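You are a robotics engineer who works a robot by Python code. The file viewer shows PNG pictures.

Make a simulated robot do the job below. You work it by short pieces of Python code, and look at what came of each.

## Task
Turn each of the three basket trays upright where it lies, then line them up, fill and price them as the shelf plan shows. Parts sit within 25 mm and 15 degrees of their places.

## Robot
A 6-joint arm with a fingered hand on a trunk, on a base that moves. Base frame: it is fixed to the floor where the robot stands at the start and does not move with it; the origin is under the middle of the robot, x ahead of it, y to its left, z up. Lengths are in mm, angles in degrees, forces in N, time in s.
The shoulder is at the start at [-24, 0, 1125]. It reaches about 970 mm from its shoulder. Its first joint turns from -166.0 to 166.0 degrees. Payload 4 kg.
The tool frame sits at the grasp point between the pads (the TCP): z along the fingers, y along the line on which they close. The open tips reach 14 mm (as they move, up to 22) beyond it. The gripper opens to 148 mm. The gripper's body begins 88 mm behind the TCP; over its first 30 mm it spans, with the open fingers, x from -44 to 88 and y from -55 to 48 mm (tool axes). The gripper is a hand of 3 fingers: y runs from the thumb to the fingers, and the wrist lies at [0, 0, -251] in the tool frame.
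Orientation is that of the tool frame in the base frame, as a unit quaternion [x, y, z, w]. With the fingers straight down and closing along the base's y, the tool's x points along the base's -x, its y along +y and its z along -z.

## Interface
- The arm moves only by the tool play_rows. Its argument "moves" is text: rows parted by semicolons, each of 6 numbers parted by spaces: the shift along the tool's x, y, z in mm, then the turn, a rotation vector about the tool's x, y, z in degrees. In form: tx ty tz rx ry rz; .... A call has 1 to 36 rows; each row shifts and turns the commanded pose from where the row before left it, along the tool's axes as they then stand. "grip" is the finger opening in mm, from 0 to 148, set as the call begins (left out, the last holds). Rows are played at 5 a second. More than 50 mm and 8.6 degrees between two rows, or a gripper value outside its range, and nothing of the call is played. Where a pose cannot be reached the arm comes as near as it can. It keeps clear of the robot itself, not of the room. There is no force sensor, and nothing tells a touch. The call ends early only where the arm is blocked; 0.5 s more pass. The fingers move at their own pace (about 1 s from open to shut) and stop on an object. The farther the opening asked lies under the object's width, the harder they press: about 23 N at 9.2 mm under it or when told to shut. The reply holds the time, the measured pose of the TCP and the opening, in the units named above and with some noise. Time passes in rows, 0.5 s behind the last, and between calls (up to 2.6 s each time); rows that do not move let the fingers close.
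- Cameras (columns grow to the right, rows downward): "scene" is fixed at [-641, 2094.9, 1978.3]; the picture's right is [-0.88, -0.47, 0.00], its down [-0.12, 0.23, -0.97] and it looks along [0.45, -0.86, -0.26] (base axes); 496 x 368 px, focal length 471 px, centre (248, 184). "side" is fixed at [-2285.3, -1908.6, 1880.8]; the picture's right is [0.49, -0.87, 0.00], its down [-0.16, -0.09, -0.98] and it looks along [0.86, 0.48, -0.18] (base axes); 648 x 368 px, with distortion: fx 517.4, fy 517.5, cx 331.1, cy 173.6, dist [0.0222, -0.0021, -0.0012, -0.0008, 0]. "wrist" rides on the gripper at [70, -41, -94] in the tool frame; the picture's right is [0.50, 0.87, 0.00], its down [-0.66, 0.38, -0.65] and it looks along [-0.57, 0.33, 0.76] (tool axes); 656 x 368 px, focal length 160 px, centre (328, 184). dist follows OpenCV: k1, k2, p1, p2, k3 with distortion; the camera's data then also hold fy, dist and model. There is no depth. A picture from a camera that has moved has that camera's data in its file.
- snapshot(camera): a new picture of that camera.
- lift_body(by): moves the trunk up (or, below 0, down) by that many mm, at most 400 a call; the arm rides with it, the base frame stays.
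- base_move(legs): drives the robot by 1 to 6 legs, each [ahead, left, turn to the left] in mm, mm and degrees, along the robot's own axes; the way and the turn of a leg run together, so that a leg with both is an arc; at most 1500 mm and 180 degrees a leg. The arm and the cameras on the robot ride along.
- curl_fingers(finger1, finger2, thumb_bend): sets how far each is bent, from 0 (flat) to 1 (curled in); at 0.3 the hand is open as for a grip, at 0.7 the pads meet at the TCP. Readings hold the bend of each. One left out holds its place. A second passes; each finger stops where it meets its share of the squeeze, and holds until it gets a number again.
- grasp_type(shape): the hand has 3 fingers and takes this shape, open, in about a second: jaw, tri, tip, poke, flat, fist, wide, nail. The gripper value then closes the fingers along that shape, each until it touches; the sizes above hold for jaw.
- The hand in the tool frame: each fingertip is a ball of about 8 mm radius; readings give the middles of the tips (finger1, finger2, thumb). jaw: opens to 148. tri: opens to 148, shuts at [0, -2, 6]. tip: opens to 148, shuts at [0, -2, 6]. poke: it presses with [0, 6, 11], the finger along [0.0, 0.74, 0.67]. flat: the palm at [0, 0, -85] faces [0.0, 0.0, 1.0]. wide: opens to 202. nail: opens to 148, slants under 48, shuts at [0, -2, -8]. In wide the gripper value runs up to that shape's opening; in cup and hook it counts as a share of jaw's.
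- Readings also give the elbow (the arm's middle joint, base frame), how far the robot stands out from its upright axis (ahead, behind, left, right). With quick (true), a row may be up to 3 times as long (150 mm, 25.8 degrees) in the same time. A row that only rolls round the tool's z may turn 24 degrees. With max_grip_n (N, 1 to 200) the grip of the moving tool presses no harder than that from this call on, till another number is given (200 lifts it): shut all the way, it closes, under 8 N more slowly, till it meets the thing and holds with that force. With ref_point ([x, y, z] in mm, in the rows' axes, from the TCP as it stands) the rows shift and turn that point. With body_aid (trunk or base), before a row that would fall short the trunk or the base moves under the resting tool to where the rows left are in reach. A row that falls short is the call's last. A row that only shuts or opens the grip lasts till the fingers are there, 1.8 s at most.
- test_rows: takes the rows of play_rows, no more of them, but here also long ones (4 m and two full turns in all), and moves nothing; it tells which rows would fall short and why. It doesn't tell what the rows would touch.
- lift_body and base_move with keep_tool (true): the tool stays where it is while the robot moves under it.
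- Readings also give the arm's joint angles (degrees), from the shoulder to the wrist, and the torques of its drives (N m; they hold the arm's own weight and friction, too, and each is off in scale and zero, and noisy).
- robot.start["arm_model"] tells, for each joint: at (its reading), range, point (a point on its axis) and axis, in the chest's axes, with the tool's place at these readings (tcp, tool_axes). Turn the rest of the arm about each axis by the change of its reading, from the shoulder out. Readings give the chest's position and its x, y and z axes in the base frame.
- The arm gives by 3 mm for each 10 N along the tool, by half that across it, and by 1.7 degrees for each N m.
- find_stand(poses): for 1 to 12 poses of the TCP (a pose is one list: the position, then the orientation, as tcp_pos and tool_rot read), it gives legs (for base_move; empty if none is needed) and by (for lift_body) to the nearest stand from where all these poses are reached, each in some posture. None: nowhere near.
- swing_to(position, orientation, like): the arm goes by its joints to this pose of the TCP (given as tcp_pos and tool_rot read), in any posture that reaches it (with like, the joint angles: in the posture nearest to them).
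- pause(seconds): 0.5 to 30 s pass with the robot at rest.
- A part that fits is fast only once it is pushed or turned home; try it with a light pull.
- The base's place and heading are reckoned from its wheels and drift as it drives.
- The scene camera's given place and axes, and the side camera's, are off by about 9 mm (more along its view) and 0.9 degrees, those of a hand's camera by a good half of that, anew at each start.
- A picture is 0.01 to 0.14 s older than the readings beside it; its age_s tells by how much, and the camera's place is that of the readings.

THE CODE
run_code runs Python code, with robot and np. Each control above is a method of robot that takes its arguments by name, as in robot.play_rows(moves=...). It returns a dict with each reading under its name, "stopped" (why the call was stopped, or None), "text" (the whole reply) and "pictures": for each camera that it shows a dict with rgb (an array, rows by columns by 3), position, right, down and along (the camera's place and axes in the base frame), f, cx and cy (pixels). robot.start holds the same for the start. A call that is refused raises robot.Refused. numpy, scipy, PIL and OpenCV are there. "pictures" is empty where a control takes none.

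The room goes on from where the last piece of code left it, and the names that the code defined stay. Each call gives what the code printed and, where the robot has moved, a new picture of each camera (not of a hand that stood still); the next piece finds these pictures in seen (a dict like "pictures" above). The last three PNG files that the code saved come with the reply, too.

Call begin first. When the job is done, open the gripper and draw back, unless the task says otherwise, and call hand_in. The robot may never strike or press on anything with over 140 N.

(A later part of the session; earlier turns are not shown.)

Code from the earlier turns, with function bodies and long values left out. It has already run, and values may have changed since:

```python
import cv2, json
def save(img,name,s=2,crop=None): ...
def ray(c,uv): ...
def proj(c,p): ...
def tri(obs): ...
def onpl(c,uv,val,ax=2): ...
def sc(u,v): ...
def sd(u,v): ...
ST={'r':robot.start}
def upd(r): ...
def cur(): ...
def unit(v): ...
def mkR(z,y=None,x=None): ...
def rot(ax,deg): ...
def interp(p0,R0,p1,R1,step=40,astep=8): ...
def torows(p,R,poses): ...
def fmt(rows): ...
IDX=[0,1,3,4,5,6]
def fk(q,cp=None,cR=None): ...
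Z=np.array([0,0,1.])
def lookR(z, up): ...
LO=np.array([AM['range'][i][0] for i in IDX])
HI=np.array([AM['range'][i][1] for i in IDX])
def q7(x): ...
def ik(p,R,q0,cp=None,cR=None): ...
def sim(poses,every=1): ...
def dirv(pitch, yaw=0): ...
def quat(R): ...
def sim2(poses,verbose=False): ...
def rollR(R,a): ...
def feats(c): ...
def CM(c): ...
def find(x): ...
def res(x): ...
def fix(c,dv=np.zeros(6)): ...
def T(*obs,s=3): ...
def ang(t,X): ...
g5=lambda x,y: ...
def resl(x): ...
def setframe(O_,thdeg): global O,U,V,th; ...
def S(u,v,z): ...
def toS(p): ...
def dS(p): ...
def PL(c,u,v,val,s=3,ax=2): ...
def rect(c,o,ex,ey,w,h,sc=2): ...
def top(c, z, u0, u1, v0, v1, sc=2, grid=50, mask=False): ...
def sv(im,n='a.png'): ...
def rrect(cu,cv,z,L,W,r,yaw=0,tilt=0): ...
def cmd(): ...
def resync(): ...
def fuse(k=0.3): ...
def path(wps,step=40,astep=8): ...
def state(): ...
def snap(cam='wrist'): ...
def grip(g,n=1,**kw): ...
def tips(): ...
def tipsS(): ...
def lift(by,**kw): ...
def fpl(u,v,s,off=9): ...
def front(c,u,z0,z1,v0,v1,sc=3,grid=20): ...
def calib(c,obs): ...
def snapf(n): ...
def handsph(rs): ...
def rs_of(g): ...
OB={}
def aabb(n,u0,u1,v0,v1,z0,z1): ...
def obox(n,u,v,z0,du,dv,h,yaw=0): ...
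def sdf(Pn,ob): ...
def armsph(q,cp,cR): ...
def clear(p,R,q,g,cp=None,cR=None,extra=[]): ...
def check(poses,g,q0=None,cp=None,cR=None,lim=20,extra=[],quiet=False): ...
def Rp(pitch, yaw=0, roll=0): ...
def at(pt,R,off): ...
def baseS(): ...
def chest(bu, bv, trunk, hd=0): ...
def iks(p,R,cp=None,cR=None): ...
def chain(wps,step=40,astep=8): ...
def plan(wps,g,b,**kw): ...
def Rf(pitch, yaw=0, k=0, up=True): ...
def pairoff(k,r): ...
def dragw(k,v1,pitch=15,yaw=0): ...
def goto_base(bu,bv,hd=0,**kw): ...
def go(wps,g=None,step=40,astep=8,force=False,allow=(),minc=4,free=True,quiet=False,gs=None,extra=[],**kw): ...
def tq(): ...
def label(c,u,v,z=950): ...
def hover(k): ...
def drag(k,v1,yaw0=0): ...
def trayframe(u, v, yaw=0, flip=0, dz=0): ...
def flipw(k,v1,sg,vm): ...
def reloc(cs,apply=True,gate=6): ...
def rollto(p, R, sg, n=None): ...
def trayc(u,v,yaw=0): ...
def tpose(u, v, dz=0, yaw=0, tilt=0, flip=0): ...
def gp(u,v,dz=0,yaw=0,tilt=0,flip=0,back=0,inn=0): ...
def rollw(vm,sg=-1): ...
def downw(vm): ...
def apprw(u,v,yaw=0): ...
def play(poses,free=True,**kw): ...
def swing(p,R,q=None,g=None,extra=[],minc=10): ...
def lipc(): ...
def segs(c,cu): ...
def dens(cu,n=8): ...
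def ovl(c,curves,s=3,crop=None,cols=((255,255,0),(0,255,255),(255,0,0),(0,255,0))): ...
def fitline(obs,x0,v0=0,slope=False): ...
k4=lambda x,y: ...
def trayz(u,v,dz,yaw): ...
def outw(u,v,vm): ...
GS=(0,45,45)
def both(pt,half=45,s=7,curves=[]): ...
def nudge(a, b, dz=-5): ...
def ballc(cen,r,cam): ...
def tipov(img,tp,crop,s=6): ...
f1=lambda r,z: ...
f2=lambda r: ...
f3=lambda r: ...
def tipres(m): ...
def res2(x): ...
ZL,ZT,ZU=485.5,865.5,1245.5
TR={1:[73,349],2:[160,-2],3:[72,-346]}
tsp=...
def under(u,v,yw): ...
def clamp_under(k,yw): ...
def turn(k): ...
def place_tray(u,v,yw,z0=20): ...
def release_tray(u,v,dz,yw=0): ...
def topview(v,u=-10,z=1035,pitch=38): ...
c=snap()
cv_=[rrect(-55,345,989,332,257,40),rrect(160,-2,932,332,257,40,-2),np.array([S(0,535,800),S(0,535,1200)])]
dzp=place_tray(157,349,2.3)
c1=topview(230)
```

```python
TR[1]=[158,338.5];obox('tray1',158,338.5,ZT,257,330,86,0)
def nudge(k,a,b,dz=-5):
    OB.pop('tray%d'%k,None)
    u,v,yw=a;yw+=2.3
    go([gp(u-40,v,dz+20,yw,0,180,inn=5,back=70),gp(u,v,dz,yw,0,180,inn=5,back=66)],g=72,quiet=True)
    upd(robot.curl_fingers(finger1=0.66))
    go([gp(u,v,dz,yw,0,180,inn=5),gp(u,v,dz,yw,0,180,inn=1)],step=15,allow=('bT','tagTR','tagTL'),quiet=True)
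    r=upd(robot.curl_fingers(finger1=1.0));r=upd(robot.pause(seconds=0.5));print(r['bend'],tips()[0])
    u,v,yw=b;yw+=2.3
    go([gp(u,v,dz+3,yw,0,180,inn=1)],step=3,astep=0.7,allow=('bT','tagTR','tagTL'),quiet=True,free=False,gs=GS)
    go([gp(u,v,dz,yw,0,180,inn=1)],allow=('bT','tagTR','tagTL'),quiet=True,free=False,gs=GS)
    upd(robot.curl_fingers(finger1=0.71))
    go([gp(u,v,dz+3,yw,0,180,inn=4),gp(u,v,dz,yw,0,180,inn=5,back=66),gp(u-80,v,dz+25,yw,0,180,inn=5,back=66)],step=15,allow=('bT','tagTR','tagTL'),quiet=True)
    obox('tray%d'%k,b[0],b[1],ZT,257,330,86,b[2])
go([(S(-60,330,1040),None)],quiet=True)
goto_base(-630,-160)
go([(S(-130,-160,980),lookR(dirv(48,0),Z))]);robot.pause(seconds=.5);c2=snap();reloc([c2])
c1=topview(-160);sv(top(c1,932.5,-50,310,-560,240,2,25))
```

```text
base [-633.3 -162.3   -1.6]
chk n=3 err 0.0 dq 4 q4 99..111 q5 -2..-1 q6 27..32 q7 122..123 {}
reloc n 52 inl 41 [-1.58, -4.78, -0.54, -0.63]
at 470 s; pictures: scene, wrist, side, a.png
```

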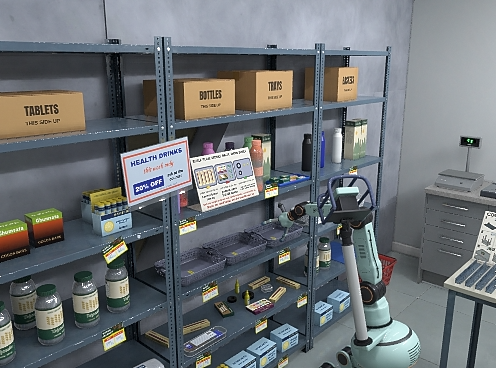

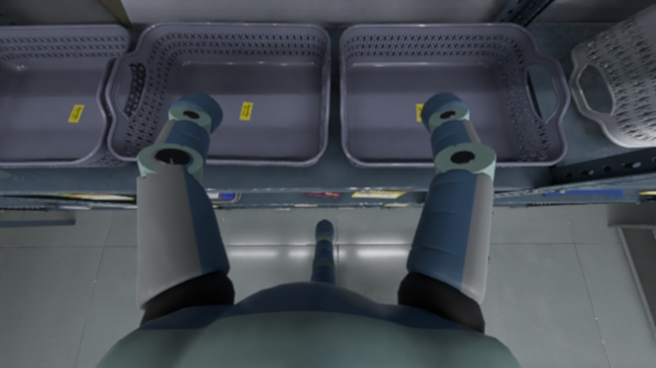

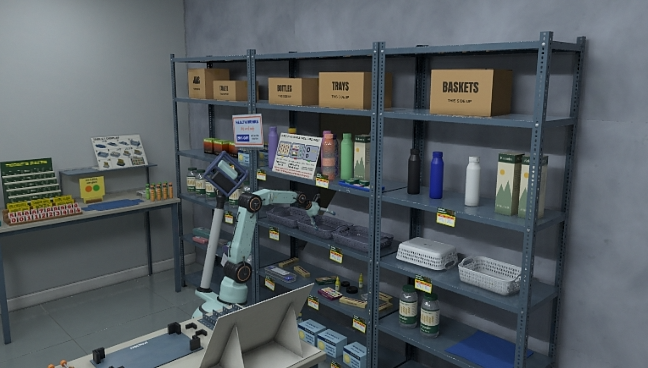

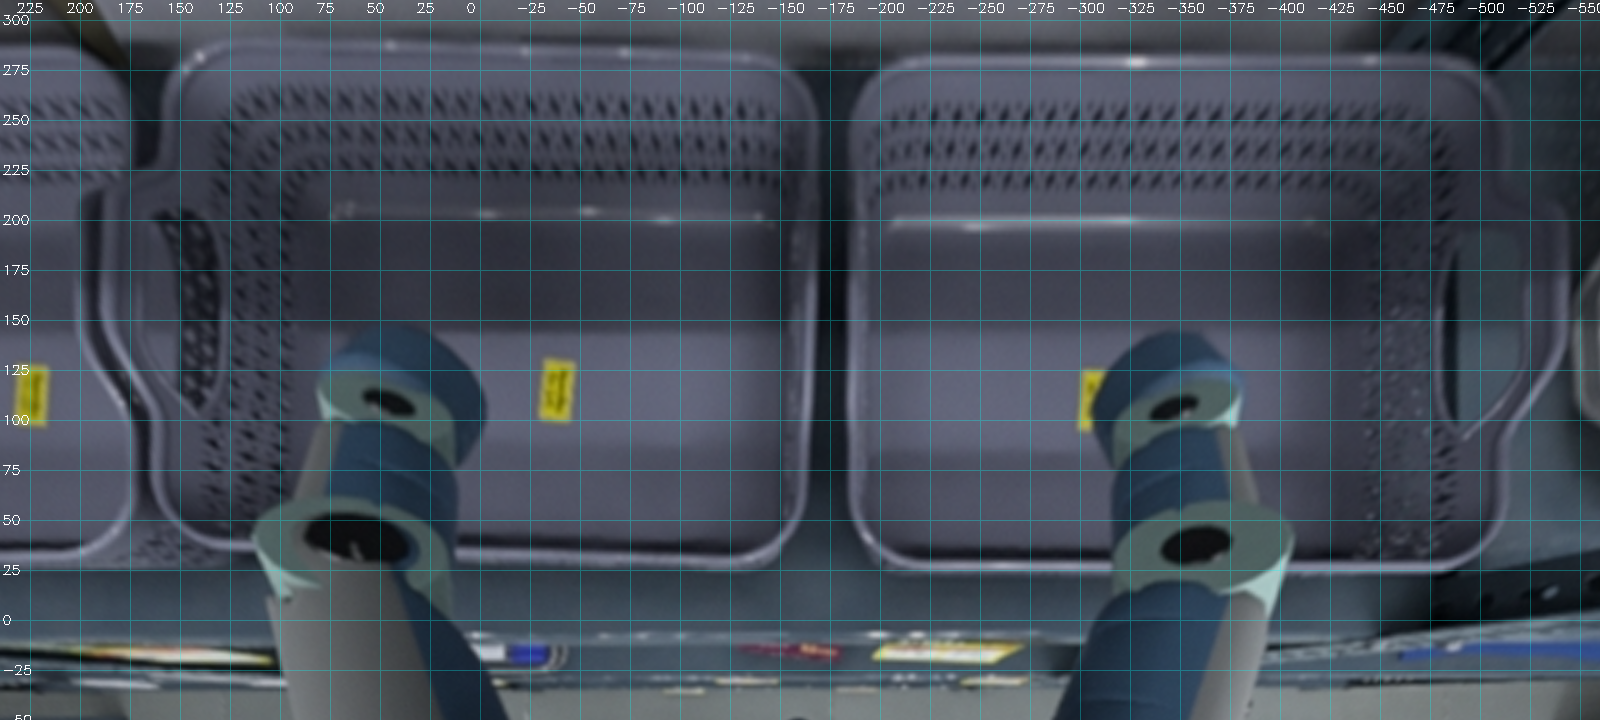

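```python
go(rollto(S(-40,-2,1010),Rf(58,0,0,False),-1),g=72,quiet=True)
nudge(2,(159,-2,-1.8),(158,-1,0.2))
nudge(3,(153,-348,0),(158.5,-339,0))
c1=topview(-160);sv(top(c1,932.5,-50,310,-560,240,2,25))
```

```text
[0.8, 0.5, 0.5] [-7.6 -4.9 -8.1]
[0.8, 0.5, 0.5] [-8.6 -4.6 -8.1]
at 510 s; pictures: scene, wrist, side, a.png
```

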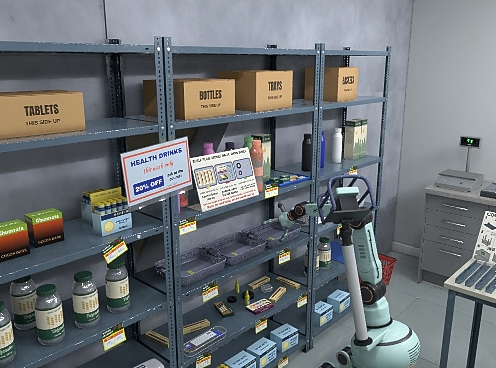

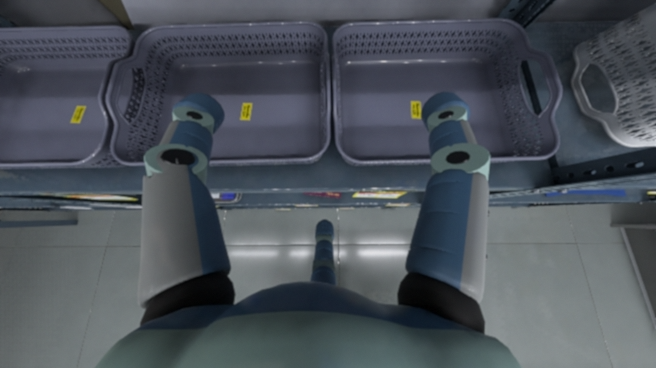

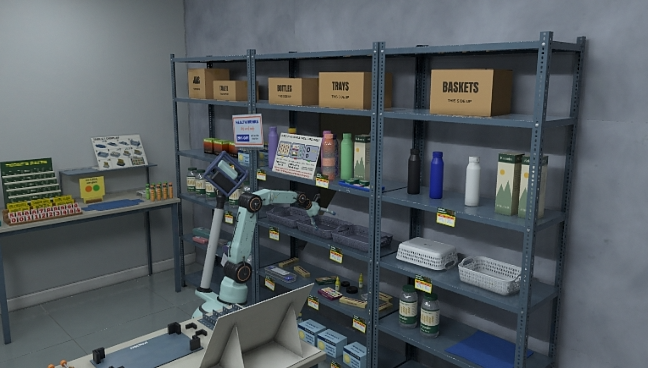

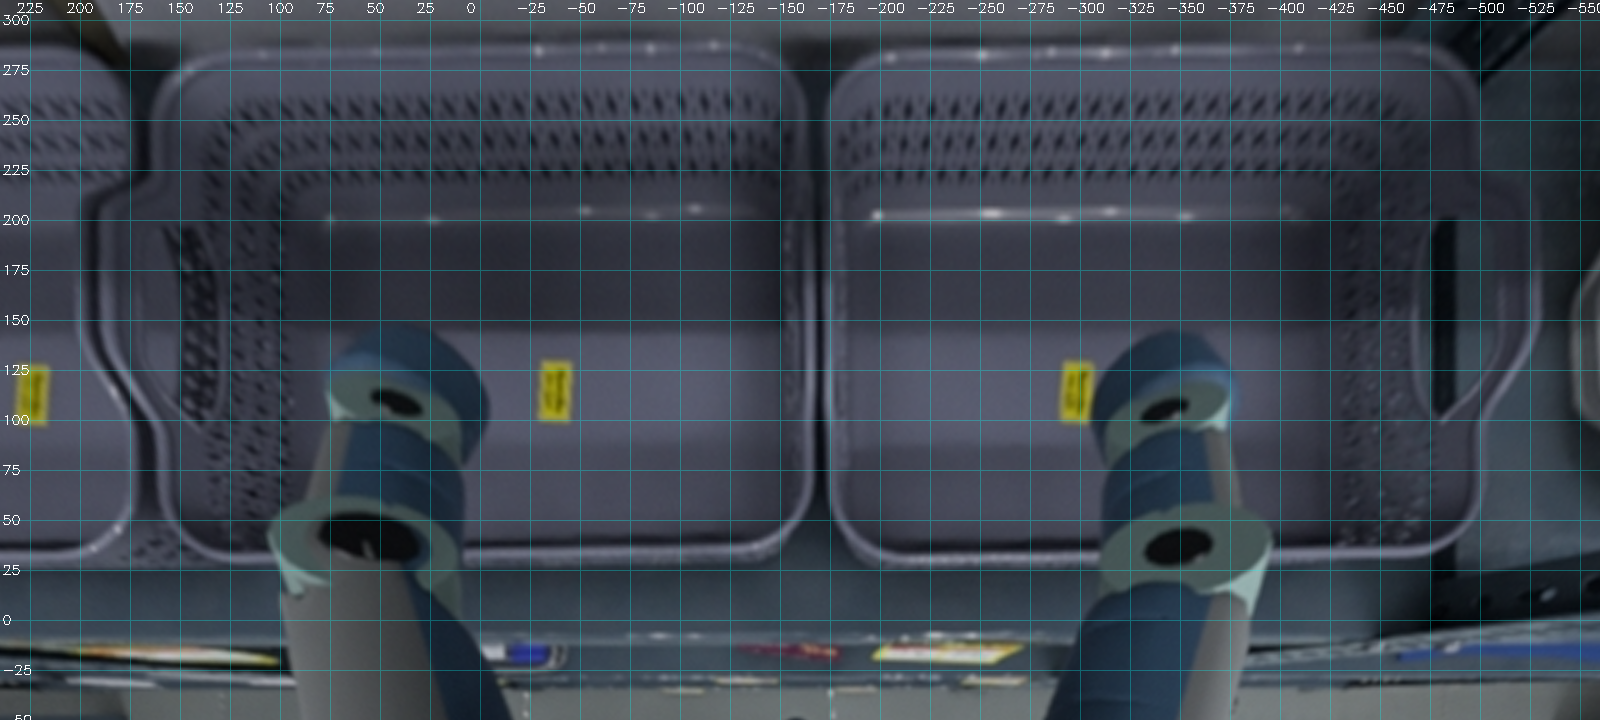

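```python
TR={1:[158,337,0],2:[158,-1.5,0.9],3:[158.5,-337,0.8]}
ZF=869
def traywalls(k):
    u,v,yw=TR[k];OB.pop('tray%d'%k,None);a=np.radians(yw)
    for j,(z0,h,ins,t) in enumerate(((ZT,25,17,5),(ZT+25,22,12.5,5),(ZT+47,20,8.5,8.5))):
        for n,du,dv,su,sv_ in (('F',-(128.5-ins+t/2),0,t,327),('B',128.5-ins+t/2,0,t,327),('L',0,163.5-ins+t/2,257,t),('R',0,-(163.5-ins+t/2),257,t)):
            obox('t%d%s%d'%(k,n,j),u+du*np.cos(a)-dv*np.sin(a),v+du*np.sin(a)+dv*np.cos(a),z0,su,sv_,h,yw)
    for n,sg in (('L',1),('R',-1)): obox('t%d%sh'%(k,n),u,v+sg*161,ZT+67,120,8,20,yw)
for k in TR: traywalls(k)
IT={'pA':[98.5,-335,-74.4],'pB':[153,-513.5,-1],'pC':[301,-380.5,90],'pD':[207,291.5,-103.7],'pE':[259,504,7.2],'pastel':[81,-139.5,-7],'pens':[224,37.5,68],
'tapeW':[235,-194,0],'tapeS':[267,-91,0],'g1':[172,-118,0],'g2':[329,-188,0],'clearS':[205,-351,-22],'clearB':[58,352,0]}
DIM={'p':(180,44,22),'pastel':(92,155,20),'pens':(73,148,22),'tapeW':(72,72,24),'tapeS':(56,56,20),'g':(27,27,97),'clearS':(62,72,26),'clearB':(95,300,33)}
def dim(n): return DIM.get(n) or DIM[n[0]]
def setitem(n,u,v,yaw,z0=None):
    IT[n]=[u,v,yaw];d=dim(n);obox(n,u,v,ZL if z0 is None else z0,d[0],d[1],d[2],yaw)
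for n,x in list(IT.items()): setitem(n,*x)
def bestbase(p,R,trunk=0,q4t=30,az=0):
    w=toS(p-R[:,2]*251);best=None
    for d in range(560,760,5):
        b=(w[0]-d*np.cos(np.radians(az)),w[1]-d*np.sin(np.radians(az)),trunk);cp,cR=chest(*b)
        q,e=ik(p,R,[-az,60,0,40,0,40,60],cp,cR)
        if e>1 or q[3]<q4t: break
        best=(b,q)
    return best
for al in (0,10,20,30,40,50):
    out=[]
    for uu in (60,100,150,200,250,300,330):
        R=Rf(90-al-1e-3,0,0,True) if al else Rf(89.9,0,0,True);p=S(uu,130,ZL+12+12)-R[:,2]*6
        b,q=bestbase(p,R);cp,cR=chest(*b);cl=clear(p,R,q,60,cp,cR)
        out.append('%d:%.0f(b%.0f q6 %.0f)'%(uu,cl['bT'][0],b[0],q[5]))
    print(al,*out)
```

```text
0 60:-3(b-635 q6 66) 100:-19(b-595 q6 66) 150:-39(b-545 q6 66) 200:-51(b-495 q6 66) 250:-55(b-445 q6 66) 300:-55(b-395 q6 66) 330:-55(b-365 q6 66)
10 60:16(b-680 q6 56) 100:1(b-640 q6 56) 150:-20(b-590 q6 56) 200:-36(b-540 q6 56) 250:-50(b-490 q6 56) 300:-59(b-440 q6 56) 330:-59(b-410 q6 56)
20 60:48(b-723 q6 46) 100:28(b-683 q6 46) 150:8(b-633 q6 46) 200:-12(b-583 q6 46) 250:-32(b-533 q6 46) 300:-48(b-483 q6 46) 330:-58(b-453 q6 46)
30 60:84(b-759 q6 33) 100:63(b-719 q6 33) 150:39(b-669 q6 33) 200:17(b-619 q6 33) 250:-6(b-569 q6 33) 300:-25(b-519 q6 33) 330:-38(b-489 q6 33)
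40 60:126(b-790 q6 21) 100:104(b-750 q6 21) 150:76(b-700 q6 21) 200:52(b-650 q6 21) 250:28(b-600 q6 21) 300:5(b-550 q6 21) 330:-9(b-520 q6 21)
50 60:171(b-817 q6 10) 100:147(b-777 q6 10) 150:118(b-727 q6 10) 200:94(b-677 q6 10) 250:68(b-627 q6 10) 300:43(b-577 q6 10) 330:28(b-547 q6 10)
at 510 s; pictures: none, as the robot has not moved
```

```python
import inspect
print(state())
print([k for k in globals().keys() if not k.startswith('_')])
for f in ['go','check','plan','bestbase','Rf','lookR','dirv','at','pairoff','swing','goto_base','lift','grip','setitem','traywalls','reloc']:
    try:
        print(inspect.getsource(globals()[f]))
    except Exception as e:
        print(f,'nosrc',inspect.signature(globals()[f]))
```

```text
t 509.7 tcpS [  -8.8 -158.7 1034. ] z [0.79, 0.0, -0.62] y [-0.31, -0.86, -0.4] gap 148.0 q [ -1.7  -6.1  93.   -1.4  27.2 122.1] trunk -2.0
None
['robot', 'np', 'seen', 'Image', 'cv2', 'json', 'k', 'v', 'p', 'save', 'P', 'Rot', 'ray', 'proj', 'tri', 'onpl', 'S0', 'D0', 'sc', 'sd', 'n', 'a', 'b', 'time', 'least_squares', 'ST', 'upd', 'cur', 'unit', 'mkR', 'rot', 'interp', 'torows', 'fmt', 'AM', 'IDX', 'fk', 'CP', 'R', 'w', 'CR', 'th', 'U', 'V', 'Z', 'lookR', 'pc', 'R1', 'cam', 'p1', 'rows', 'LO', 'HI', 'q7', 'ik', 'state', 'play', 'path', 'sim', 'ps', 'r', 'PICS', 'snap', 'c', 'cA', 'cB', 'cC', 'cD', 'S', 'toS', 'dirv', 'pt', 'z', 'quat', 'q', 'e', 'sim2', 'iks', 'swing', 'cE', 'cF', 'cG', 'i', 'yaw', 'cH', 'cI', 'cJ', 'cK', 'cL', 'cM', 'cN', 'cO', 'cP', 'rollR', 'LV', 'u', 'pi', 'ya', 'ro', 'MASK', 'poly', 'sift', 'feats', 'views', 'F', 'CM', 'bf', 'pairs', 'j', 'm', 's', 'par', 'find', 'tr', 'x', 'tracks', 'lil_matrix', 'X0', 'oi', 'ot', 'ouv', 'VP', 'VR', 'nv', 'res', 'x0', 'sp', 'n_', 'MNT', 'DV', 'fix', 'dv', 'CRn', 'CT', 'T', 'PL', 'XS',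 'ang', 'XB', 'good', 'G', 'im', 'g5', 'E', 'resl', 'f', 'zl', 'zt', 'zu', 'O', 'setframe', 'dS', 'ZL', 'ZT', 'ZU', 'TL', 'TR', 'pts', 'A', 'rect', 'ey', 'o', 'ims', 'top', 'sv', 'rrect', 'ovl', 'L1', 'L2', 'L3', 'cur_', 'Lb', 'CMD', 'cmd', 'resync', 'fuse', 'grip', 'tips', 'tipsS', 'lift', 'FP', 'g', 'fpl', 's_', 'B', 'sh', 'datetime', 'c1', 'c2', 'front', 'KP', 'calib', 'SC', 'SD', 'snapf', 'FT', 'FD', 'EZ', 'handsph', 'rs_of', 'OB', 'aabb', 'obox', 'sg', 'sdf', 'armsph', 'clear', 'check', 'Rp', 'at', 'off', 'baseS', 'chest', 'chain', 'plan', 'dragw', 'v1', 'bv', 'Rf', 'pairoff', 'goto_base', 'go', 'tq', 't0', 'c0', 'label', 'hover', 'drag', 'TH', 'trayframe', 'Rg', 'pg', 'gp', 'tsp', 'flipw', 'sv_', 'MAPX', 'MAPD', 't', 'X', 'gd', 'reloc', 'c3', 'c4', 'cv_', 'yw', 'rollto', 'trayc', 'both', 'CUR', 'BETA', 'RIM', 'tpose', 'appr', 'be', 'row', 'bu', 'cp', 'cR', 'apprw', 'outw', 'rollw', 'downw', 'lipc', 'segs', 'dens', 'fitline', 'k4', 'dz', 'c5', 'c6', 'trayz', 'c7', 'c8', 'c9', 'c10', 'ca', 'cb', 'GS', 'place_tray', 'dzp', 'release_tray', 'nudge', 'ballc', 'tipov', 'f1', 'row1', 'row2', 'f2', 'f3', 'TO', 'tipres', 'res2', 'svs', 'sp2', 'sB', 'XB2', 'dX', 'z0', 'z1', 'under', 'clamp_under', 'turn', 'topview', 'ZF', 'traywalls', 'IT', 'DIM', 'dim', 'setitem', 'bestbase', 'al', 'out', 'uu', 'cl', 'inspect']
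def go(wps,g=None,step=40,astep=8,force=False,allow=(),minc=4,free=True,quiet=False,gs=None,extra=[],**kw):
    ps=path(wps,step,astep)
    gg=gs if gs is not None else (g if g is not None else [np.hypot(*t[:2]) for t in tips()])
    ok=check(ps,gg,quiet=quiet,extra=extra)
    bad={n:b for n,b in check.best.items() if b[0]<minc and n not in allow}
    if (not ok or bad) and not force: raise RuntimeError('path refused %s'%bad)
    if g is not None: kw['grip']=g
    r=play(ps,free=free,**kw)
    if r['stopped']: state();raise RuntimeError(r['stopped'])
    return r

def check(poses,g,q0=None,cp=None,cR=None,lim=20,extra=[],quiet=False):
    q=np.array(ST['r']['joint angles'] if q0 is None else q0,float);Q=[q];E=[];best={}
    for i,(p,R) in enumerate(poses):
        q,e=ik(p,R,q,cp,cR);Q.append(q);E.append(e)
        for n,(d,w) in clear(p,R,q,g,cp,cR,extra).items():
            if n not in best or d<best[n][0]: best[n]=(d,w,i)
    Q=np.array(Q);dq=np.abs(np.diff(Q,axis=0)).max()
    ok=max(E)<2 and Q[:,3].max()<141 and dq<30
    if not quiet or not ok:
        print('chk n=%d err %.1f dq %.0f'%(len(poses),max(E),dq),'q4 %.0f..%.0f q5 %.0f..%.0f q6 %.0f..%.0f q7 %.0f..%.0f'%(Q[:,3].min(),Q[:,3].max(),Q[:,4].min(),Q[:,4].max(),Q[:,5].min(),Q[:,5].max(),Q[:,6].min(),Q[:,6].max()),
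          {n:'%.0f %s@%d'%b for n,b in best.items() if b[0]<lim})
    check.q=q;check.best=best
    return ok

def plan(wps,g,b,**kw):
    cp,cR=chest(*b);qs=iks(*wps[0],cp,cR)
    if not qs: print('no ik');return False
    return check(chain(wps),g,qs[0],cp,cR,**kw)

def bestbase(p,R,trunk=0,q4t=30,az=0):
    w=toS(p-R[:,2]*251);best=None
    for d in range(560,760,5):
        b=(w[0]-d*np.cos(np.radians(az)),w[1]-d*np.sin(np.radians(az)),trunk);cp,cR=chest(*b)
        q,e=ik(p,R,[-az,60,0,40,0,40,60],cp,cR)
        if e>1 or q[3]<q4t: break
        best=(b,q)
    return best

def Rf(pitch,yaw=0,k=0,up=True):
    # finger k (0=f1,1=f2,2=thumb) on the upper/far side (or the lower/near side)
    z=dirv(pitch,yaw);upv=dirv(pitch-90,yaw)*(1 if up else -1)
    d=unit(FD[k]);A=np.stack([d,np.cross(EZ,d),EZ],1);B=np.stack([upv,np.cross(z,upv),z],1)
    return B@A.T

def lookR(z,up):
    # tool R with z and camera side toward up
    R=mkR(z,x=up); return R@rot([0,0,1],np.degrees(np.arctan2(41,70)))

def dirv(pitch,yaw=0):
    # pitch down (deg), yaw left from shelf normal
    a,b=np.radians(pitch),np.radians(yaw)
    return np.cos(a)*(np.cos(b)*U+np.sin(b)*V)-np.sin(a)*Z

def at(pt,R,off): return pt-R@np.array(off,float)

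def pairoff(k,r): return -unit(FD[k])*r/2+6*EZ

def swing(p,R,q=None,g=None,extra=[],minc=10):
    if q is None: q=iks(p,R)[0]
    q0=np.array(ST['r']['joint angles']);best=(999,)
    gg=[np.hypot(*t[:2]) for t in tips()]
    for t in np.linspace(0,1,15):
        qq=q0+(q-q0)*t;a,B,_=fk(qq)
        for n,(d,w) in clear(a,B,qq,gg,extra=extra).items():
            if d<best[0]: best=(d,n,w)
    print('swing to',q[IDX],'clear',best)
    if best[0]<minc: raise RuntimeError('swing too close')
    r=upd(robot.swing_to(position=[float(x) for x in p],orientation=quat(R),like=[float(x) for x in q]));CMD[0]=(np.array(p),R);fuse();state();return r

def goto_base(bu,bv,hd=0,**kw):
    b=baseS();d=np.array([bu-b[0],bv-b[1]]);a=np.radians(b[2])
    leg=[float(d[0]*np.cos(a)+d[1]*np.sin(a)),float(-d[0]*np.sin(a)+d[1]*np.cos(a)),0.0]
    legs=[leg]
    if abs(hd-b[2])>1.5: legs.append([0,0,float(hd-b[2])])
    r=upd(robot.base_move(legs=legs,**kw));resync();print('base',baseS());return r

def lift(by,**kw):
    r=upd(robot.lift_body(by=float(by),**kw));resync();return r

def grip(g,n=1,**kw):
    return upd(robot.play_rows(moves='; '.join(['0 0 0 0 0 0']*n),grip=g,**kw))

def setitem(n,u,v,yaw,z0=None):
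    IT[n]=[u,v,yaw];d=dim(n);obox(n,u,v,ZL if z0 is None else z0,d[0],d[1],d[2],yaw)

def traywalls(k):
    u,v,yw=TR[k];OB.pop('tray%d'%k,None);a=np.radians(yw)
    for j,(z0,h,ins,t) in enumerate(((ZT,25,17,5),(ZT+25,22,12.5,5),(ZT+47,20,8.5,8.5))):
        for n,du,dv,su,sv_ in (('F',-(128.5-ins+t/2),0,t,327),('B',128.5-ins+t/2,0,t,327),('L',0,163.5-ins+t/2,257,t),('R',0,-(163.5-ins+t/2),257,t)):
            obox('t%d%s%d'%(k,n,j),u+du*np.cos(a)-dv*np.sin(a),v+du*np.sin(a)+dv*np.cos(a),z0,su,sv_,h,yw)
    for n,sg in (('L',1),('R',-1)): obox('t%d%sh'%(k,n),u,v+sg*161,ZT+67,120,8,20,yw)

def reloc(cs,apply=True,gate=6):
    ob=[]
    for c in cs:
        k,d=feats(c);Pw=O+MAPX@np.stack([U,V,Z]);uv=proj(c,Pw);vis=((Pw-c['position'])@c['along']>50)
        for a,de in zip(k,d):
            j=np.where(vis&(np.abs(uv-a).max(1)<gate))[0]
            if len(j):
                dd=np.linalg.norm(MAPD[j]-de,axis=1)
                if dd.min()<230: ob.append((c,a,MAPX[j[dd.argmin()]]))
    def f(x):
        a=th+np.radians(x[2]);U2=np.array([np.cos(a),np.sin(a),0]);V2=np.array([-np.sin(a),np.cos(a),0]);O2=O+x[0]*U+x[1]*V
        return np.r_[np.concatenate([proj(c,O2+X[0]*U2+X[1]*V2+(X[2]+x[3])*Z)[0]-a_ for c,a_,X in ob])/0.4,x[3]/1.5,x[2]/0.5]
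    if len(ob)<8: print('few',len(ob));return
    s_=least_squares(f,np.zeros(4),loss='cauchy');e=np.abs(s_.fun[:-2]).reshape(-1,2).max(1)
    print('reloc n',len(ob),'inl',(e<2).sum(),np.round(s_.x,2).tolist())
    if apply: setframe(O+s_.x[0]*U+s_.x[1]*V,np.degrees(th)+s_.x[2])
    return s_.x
at 510 s; pictures: none, as the robot has not moved
```

```python
print([k for k in OB if k.startswith('t')])
print({k:v for k,v in ST['r'].items() if k not in('pictures','text')})
sv(np.hstack([cv2.resize(snapf('scene')['rgb'],None,fx=1.7,fy=1.7),cv2.resize(snapf('side')['rgb'],None,fx=1.7,fy=1.7)]),'a.png')
c=snap();save(c,'b.png',3)
```

```text
['tagTL', 'tagTR', 'tagUL', 'tagUR', 't1F0', 't1B0', 't1L0', 't1R0', 't1F1', 't1B1', 't1L1', 't1R1', 't1F2', 't1B2', 't1L2', 't1R2', 't1Lh', 't1Rh', 't2F0', 't2B0', 't2L0', 't2R0', 't2F1', 't2B1', 't2L1', 't2R1', 't2F2', 't2B2', 't2L2', 't2R2', 't2Lh', 't2Rh', 't3F0', 't3B0', 't3L0', 't3R0', 't3F1', 't3B1', 't3L1', 't3R1', 't3F2', 't3B2', 't3L2', 't3R2', 't3Lh', 't3Rh', 'tapeW', 'tapeS']
{'stopped': None, 't': 509.7, 'tcp_pos': [378.5, -320.3, 1034.0], 'tool_rot': [0.823, -0.363, 0.435, -0.053], 'finger_gap': 148.0, 'shape': 'jaw', 'bend': [0.3, 0.3, 0.3], 'fingertips': [[70.9, 41.2, 6.6], [-71.4, 41.7, 5.9], [-0.4, -81.7, 5.8]], 'joint angles': [-1.7, -6.1, 0.0, 93.0, -1.4, 27.2, 122.1], 'joint torques': [0.14, -13.72, 0.4, -8.92, -0.01, -1.01, -0.05], 'elbow': [-140.9, -168.0, 1216.6], "joints allow a turn about the tool's z of": [50.0, -290.0], 'trunk travel left (down, up)': [-2.0, 315.0], 'robot x, y, heading': [-217.0, -142.8, -18.1], 'stands out': [664.0, 307.0, 362.0, 260.0], 'chest position': [-257.0, -131.4, 858.3], 'chest axes': [[0.9231, -0.2985, -0.2426], [0.3077, 0.9515, 0.0], [0.2308, -0.0746, 0.9701]]}
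at 510 s; pictures: a.png, b.png
```

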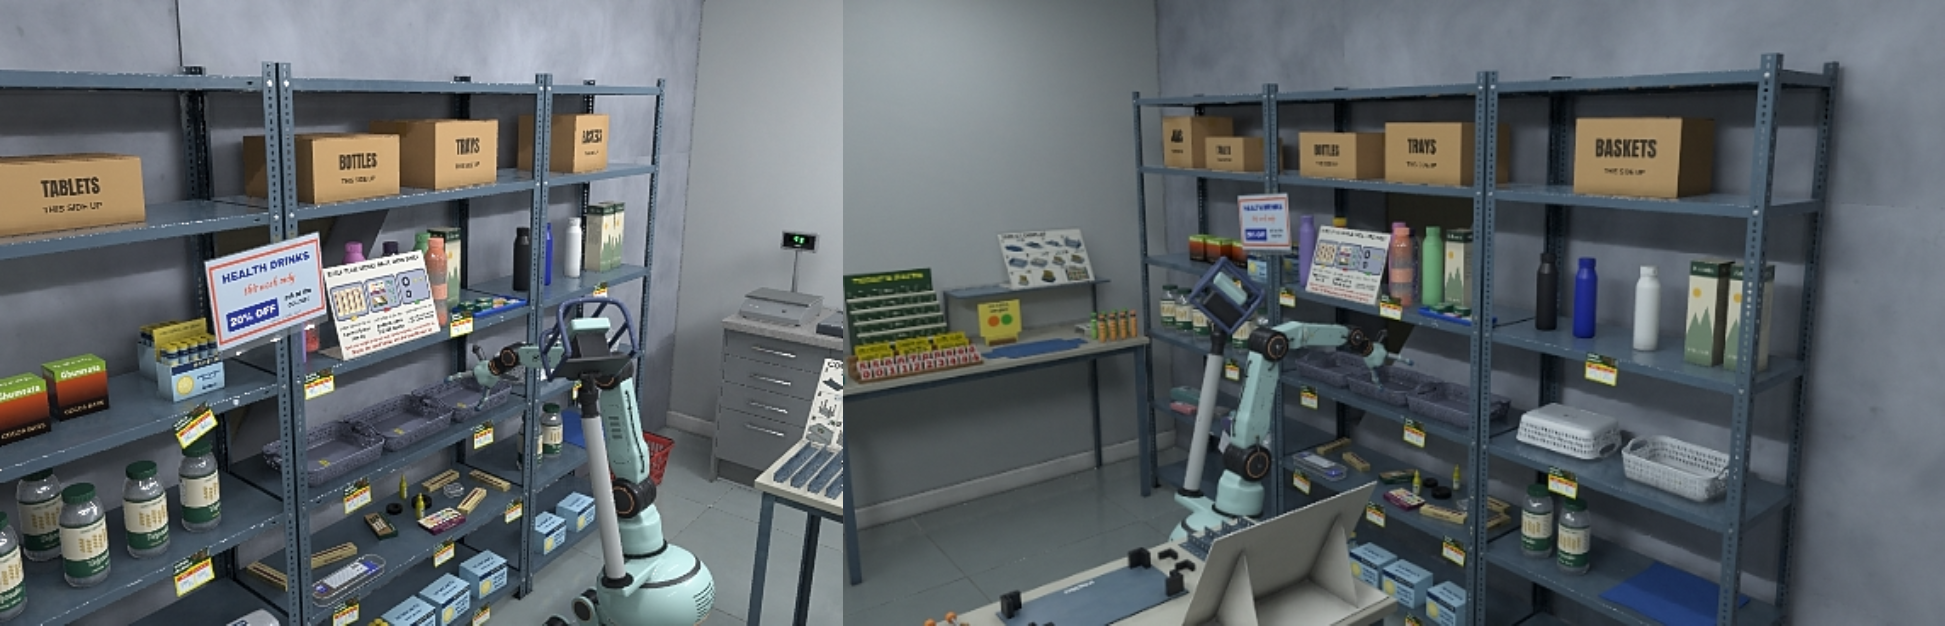

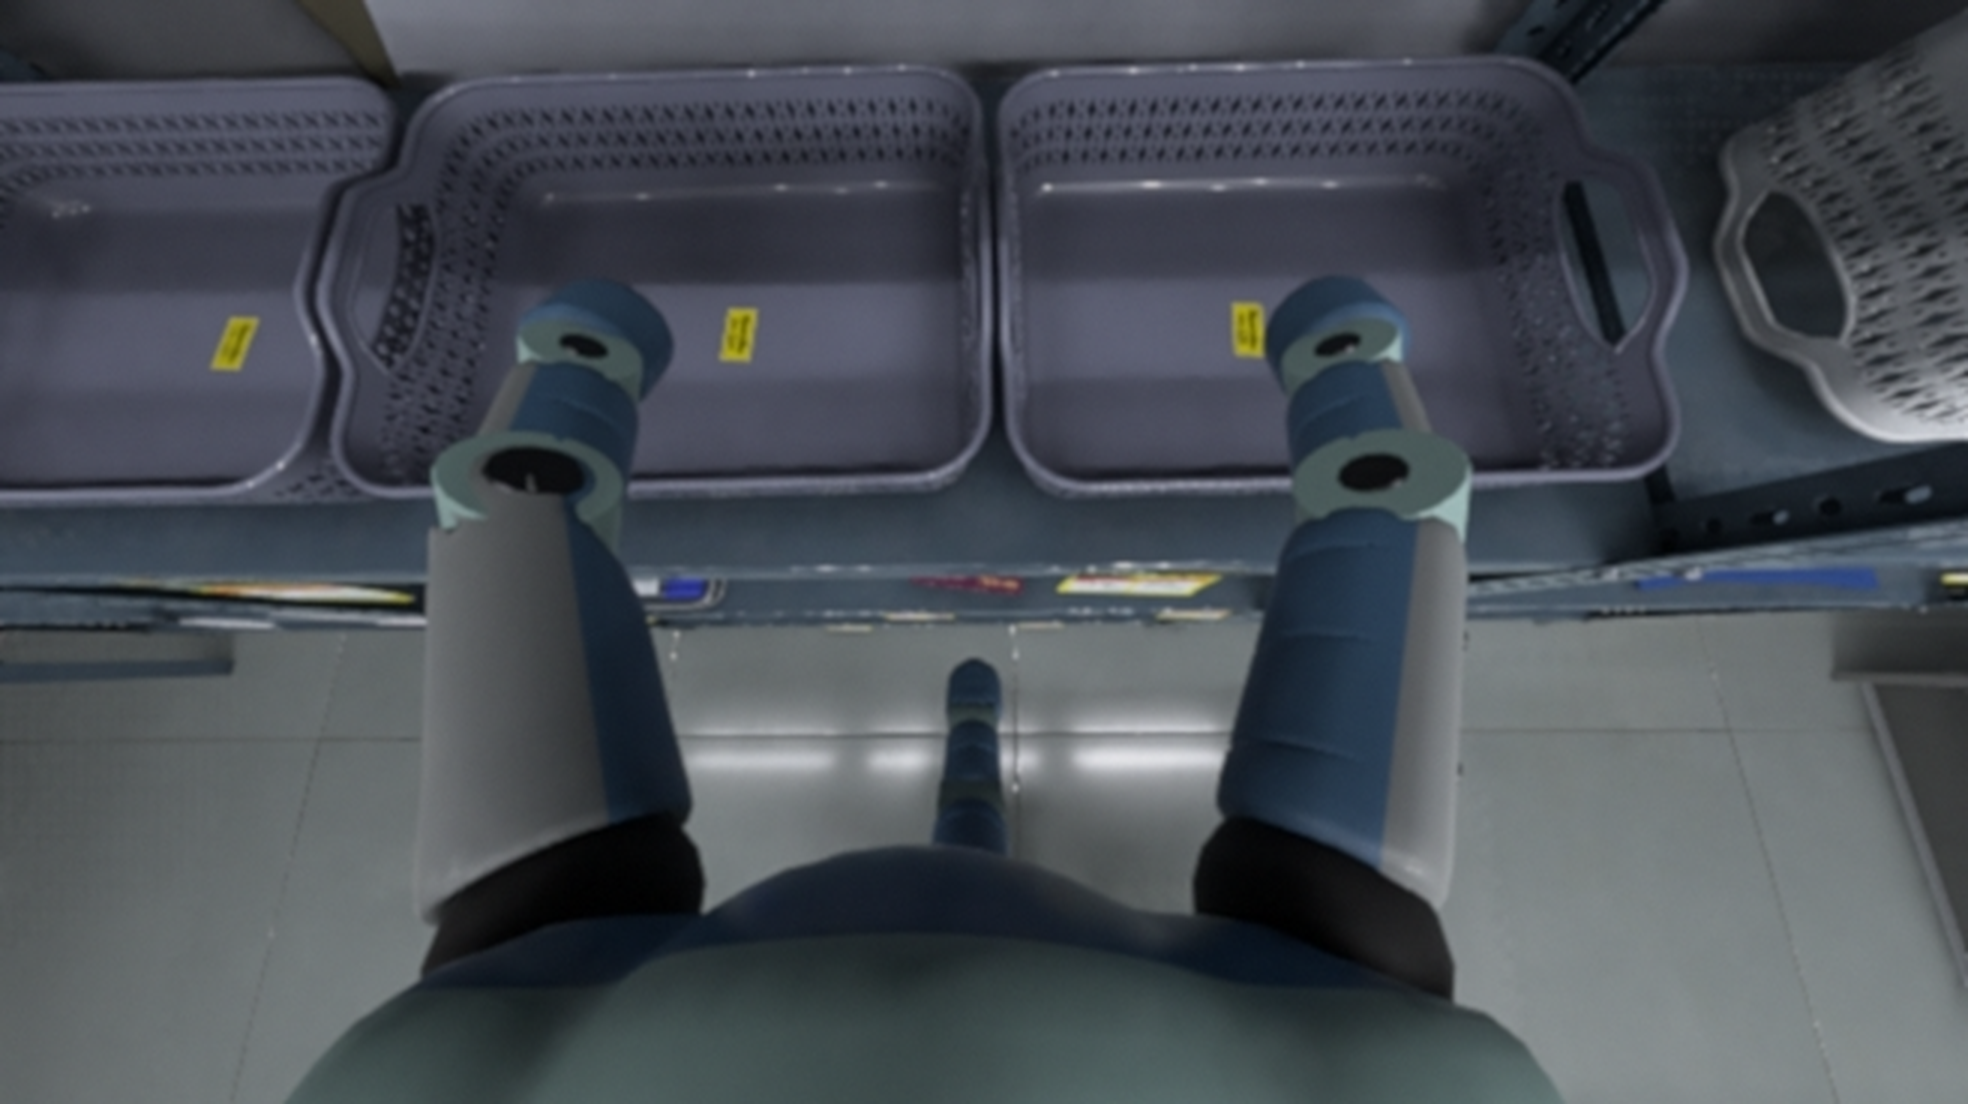

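```python
print(LO,HI,baseS())
for tilt,u in ((0,45),(4,45),(4,60),(4,81),(8,50),(8,90)):
    R=Rf(90-tilt,0,1,False);p=S(u,-100,ZL+18)
    b,q=bestbase(p,R,q4t=25);cp,cR=chest(*b);cl=clear(p,R,q,[60]*3,cp,cR)
    print(tilt,u,np.round(b),np.round(q[IDX]),{k:(round(v[0]),v[1]) for k,v in cl.items() if v[0]<40 and k in('bT','tagTR','bL')})
for pit in (60,70,80):
    R=Rf(pit,0,1,False)
    print(pit);check(path([(S(-110,-140,980),R),(S(-110,-140,650),R),(S(-20,-140,620),R)]),148)
```

```text
[-164.  -84.    2. -164. -115. -172.] [164. 118. 147. 164. 115. 172.] [-630.1 -163.6   -1.1]
0 45 [-655. -100.    0.] [  0.  71.  26.  -0.  69. 120.] {'bL': (4, 'tip1'), 'bT': (15, 'fore')}
4 45 [-673. -100.    0.] [  0.  71.  26.  -0.  65. 120.] {'bL': (6, 'tip1'), 'bT': (23, 'fore')}
4 60 [-658. -100.    0.] [  0.  71.  26.  -0.  65. 120.] {'bL': (0, 'tip2'), 'bT': (16, 'fore')}
4 81 [-637. -100.    0.] [  0.  71.  26.  -0.  65. 120.] {'bL': (0, 'tip2'), 'bT': (10, 'fore')}
8 50 [-685. -100.    0.] [  0.  72.  25.  -0.  61. 120.] {'bL': (1, 'tip2'), 'bT': (28, 'fore')}
8 90 [-645. -100.    0.] [  0.  72.  25.  -0.  61. 120.] {'bL': (-4, 'tip2'), 'bT': (15, 'fore')}
60
chk n=15 err 12.1 dq 30 q4 93..123 q5 -50..-1 q6 1..50 q7 122..172 {}
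70
chk n=16 err 0.0 dq 10 q4 86..116 q5 -9..-1 q6 14..64 q7 122..131 {}
80
chk n=18 err 0.0 dq 9 q4 75..107 q5 -3..-1 q6 27..78 q7 122..125 {'bT': '19 wrist@17'}
at 510 s; pictures: none, as the robot has not moved
```

```python
R=Rf(70,0,1,False)
go([(S(-110,-150,980),R)],g=100)
goto_base(-660,-100)
go([(S(-120,-100,900),R),(S(-120,-100,640),R),(S(20,-100,600),Rf(62,0,1,False))],g=148)
robot.pause(seconds=.5);c1=snap();state()
save(c1,'a.png',3)
```

```text
chk n=4 err 0.0 dq 10 q4 87..93 q5 -2..-1 q6 27..64 q7 122..123 {}
base [-660.3 -101.    -0.9]
chk n=14 err 0.0 dq 7 q4 86..112 q5 -2..-0 q6 13..64 q7 120..123 {}
t 516.1 tcpS [  19.6 -101.4  598.3] z [0.46, -0.0, -0.89] y [-0.44, -0.87, -0.23] gap 147.0 q [ -0.6  37.9  86.2  -0.6  14.2 120.3] trunk -2.0
at 517 s; pictures: scene, wrist, side, a.png
```

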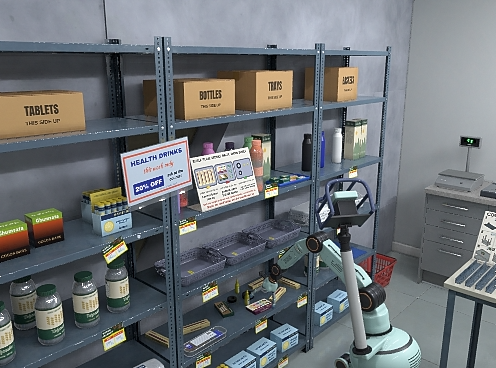

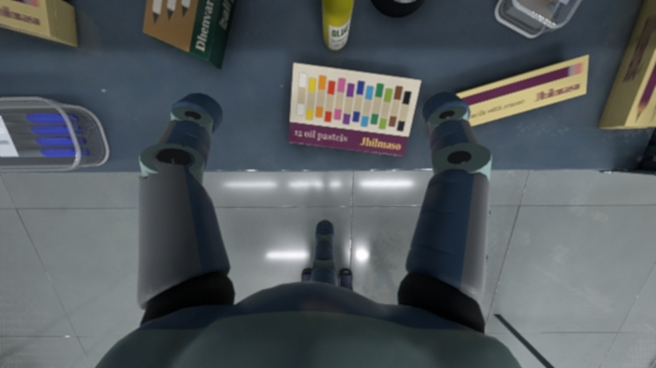

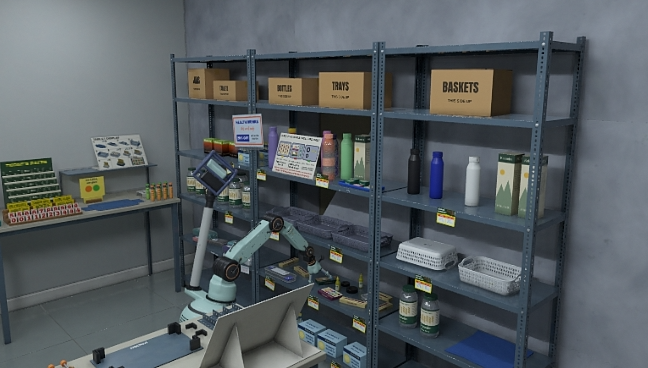

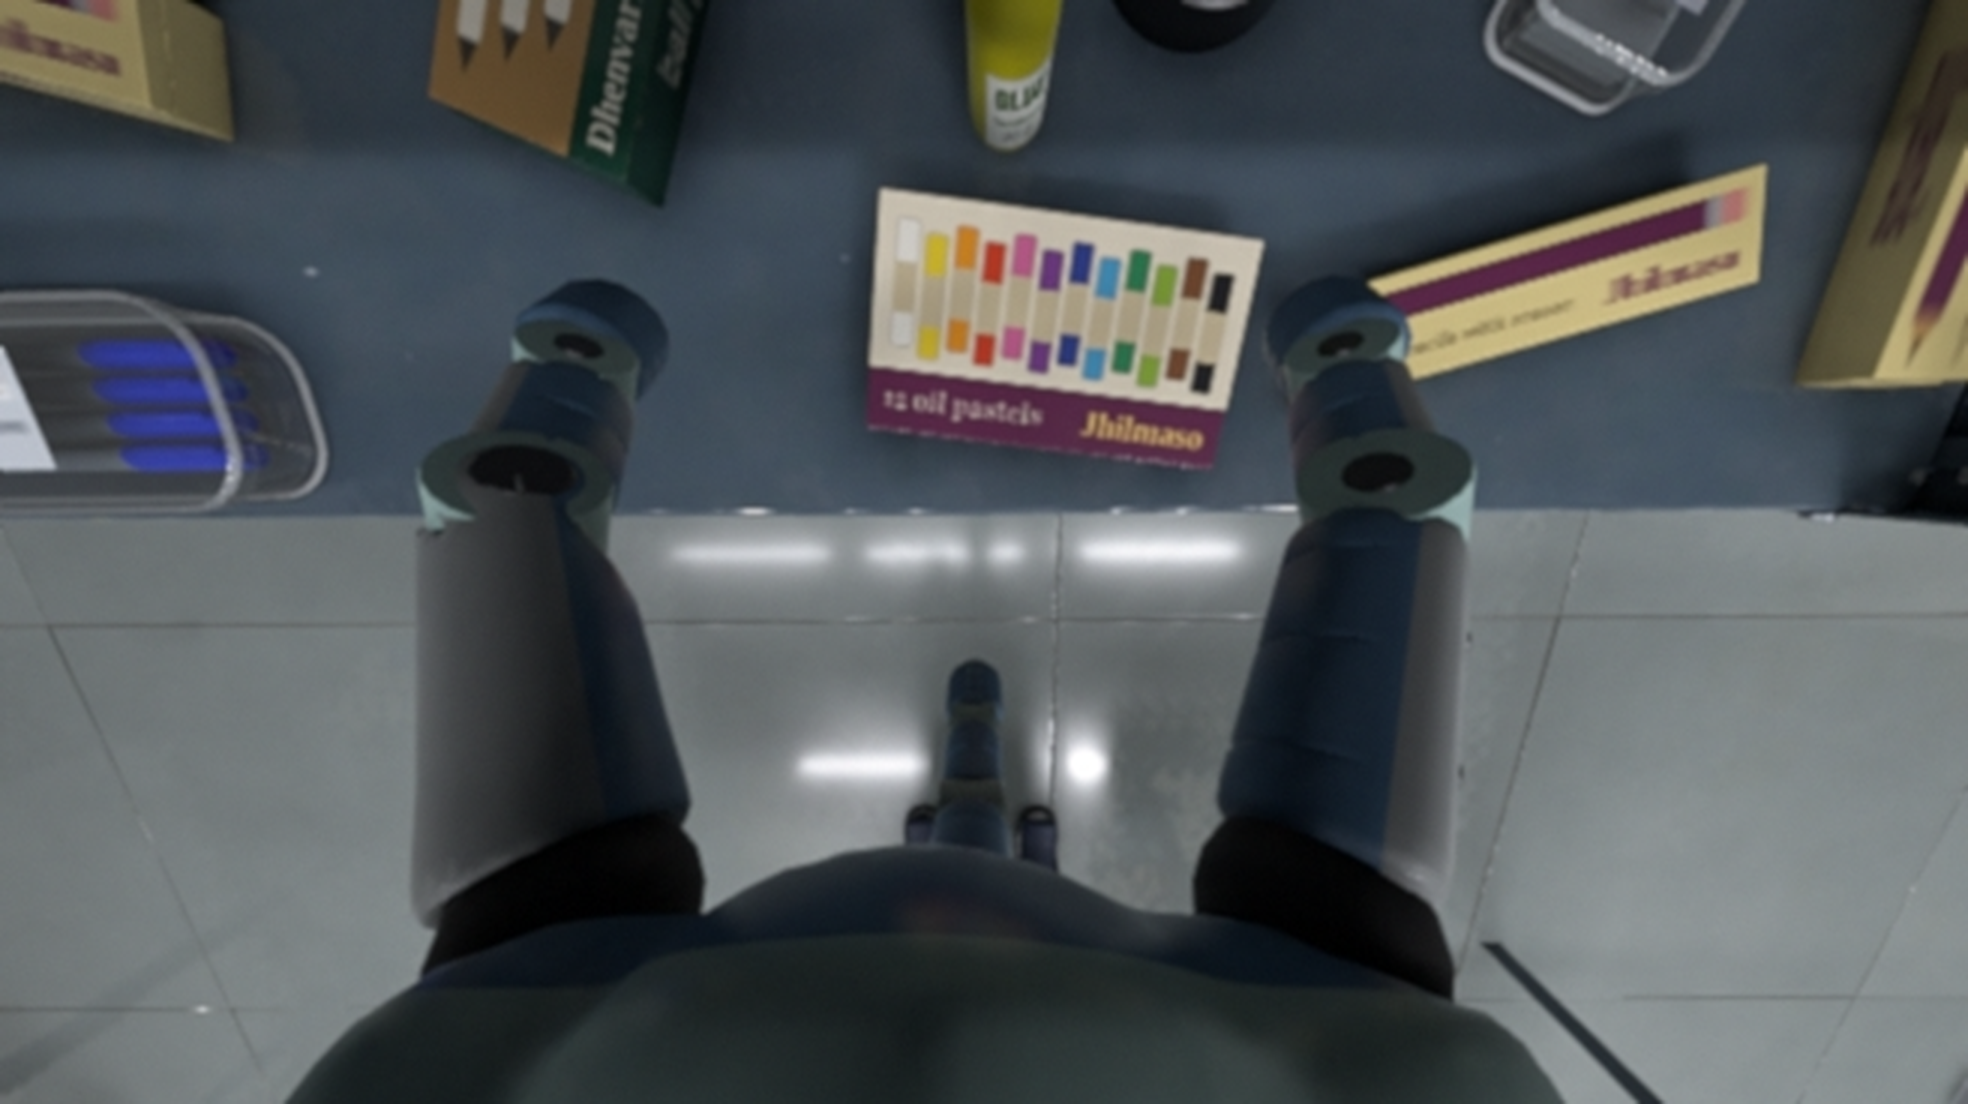

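```python
reloc([c1],apply=False)
go([(S(90,10,590),Rf(52,0,1,False))])
robot.pause(seconds=.5);c2=snap();state();reloc([c2],apply=False)
save(c2,'a.png',3)
def hgt(c,b,t):
    B=PL(c,*b,ZL);o,d=ray(c,(t[0]/3,t[1]/3));o=toS(o);d=dS(d);s_=((B-o)[:2]@d[:2])/(d[:2]@d[:2]);P_=o+d*s_;return B,P_-B
print(hgt(c1,(1799,383),(1872,383)),hgt(c1,(233,140),(152,110)),hgt(c1,(662,206),(625,180)))
print([PL(c1,x,y,ZL) for x,y in((400,515),(1000,511),(1700,511))])
```

```text
reloc n 35 inl 13 [-1.01, 0.74, -0.23, -1.26]
chk n=4 err 0.2 dq 14 q4 73..86 q5 -46..-1 q6 11..14 q7 120..172 {}
t 517.8 tcpS [ 89.6   8.6 589.6] z [0.61, -0.01, -0.79] y [-0.4, -0.87, -0.3] gap 147.0 q [-11.1  47.1  73.4 -47.1  11.7 172.7] trunk -2.0
reloc n 30 inl 2 [-1.93, 0.78, -0.01, -1.22]
(array([  63.1, -488.4,  485.5]), array([-2.2, -0.1, 19.3])) (array([160.4, 203.5, 485.5]), array([-0.8,  0.3, 20. ])) (array([136.2,  29.7, 485.5]), array([-0.3,  0.2, 21.7]))
[array([  3.4, 177.7, 485.5]), array([   4.3, -115.6,  485.5]), array([   3. , -462. ,  485.5])]
at 518 s; pictures: scene, wrist, side, a.png
```

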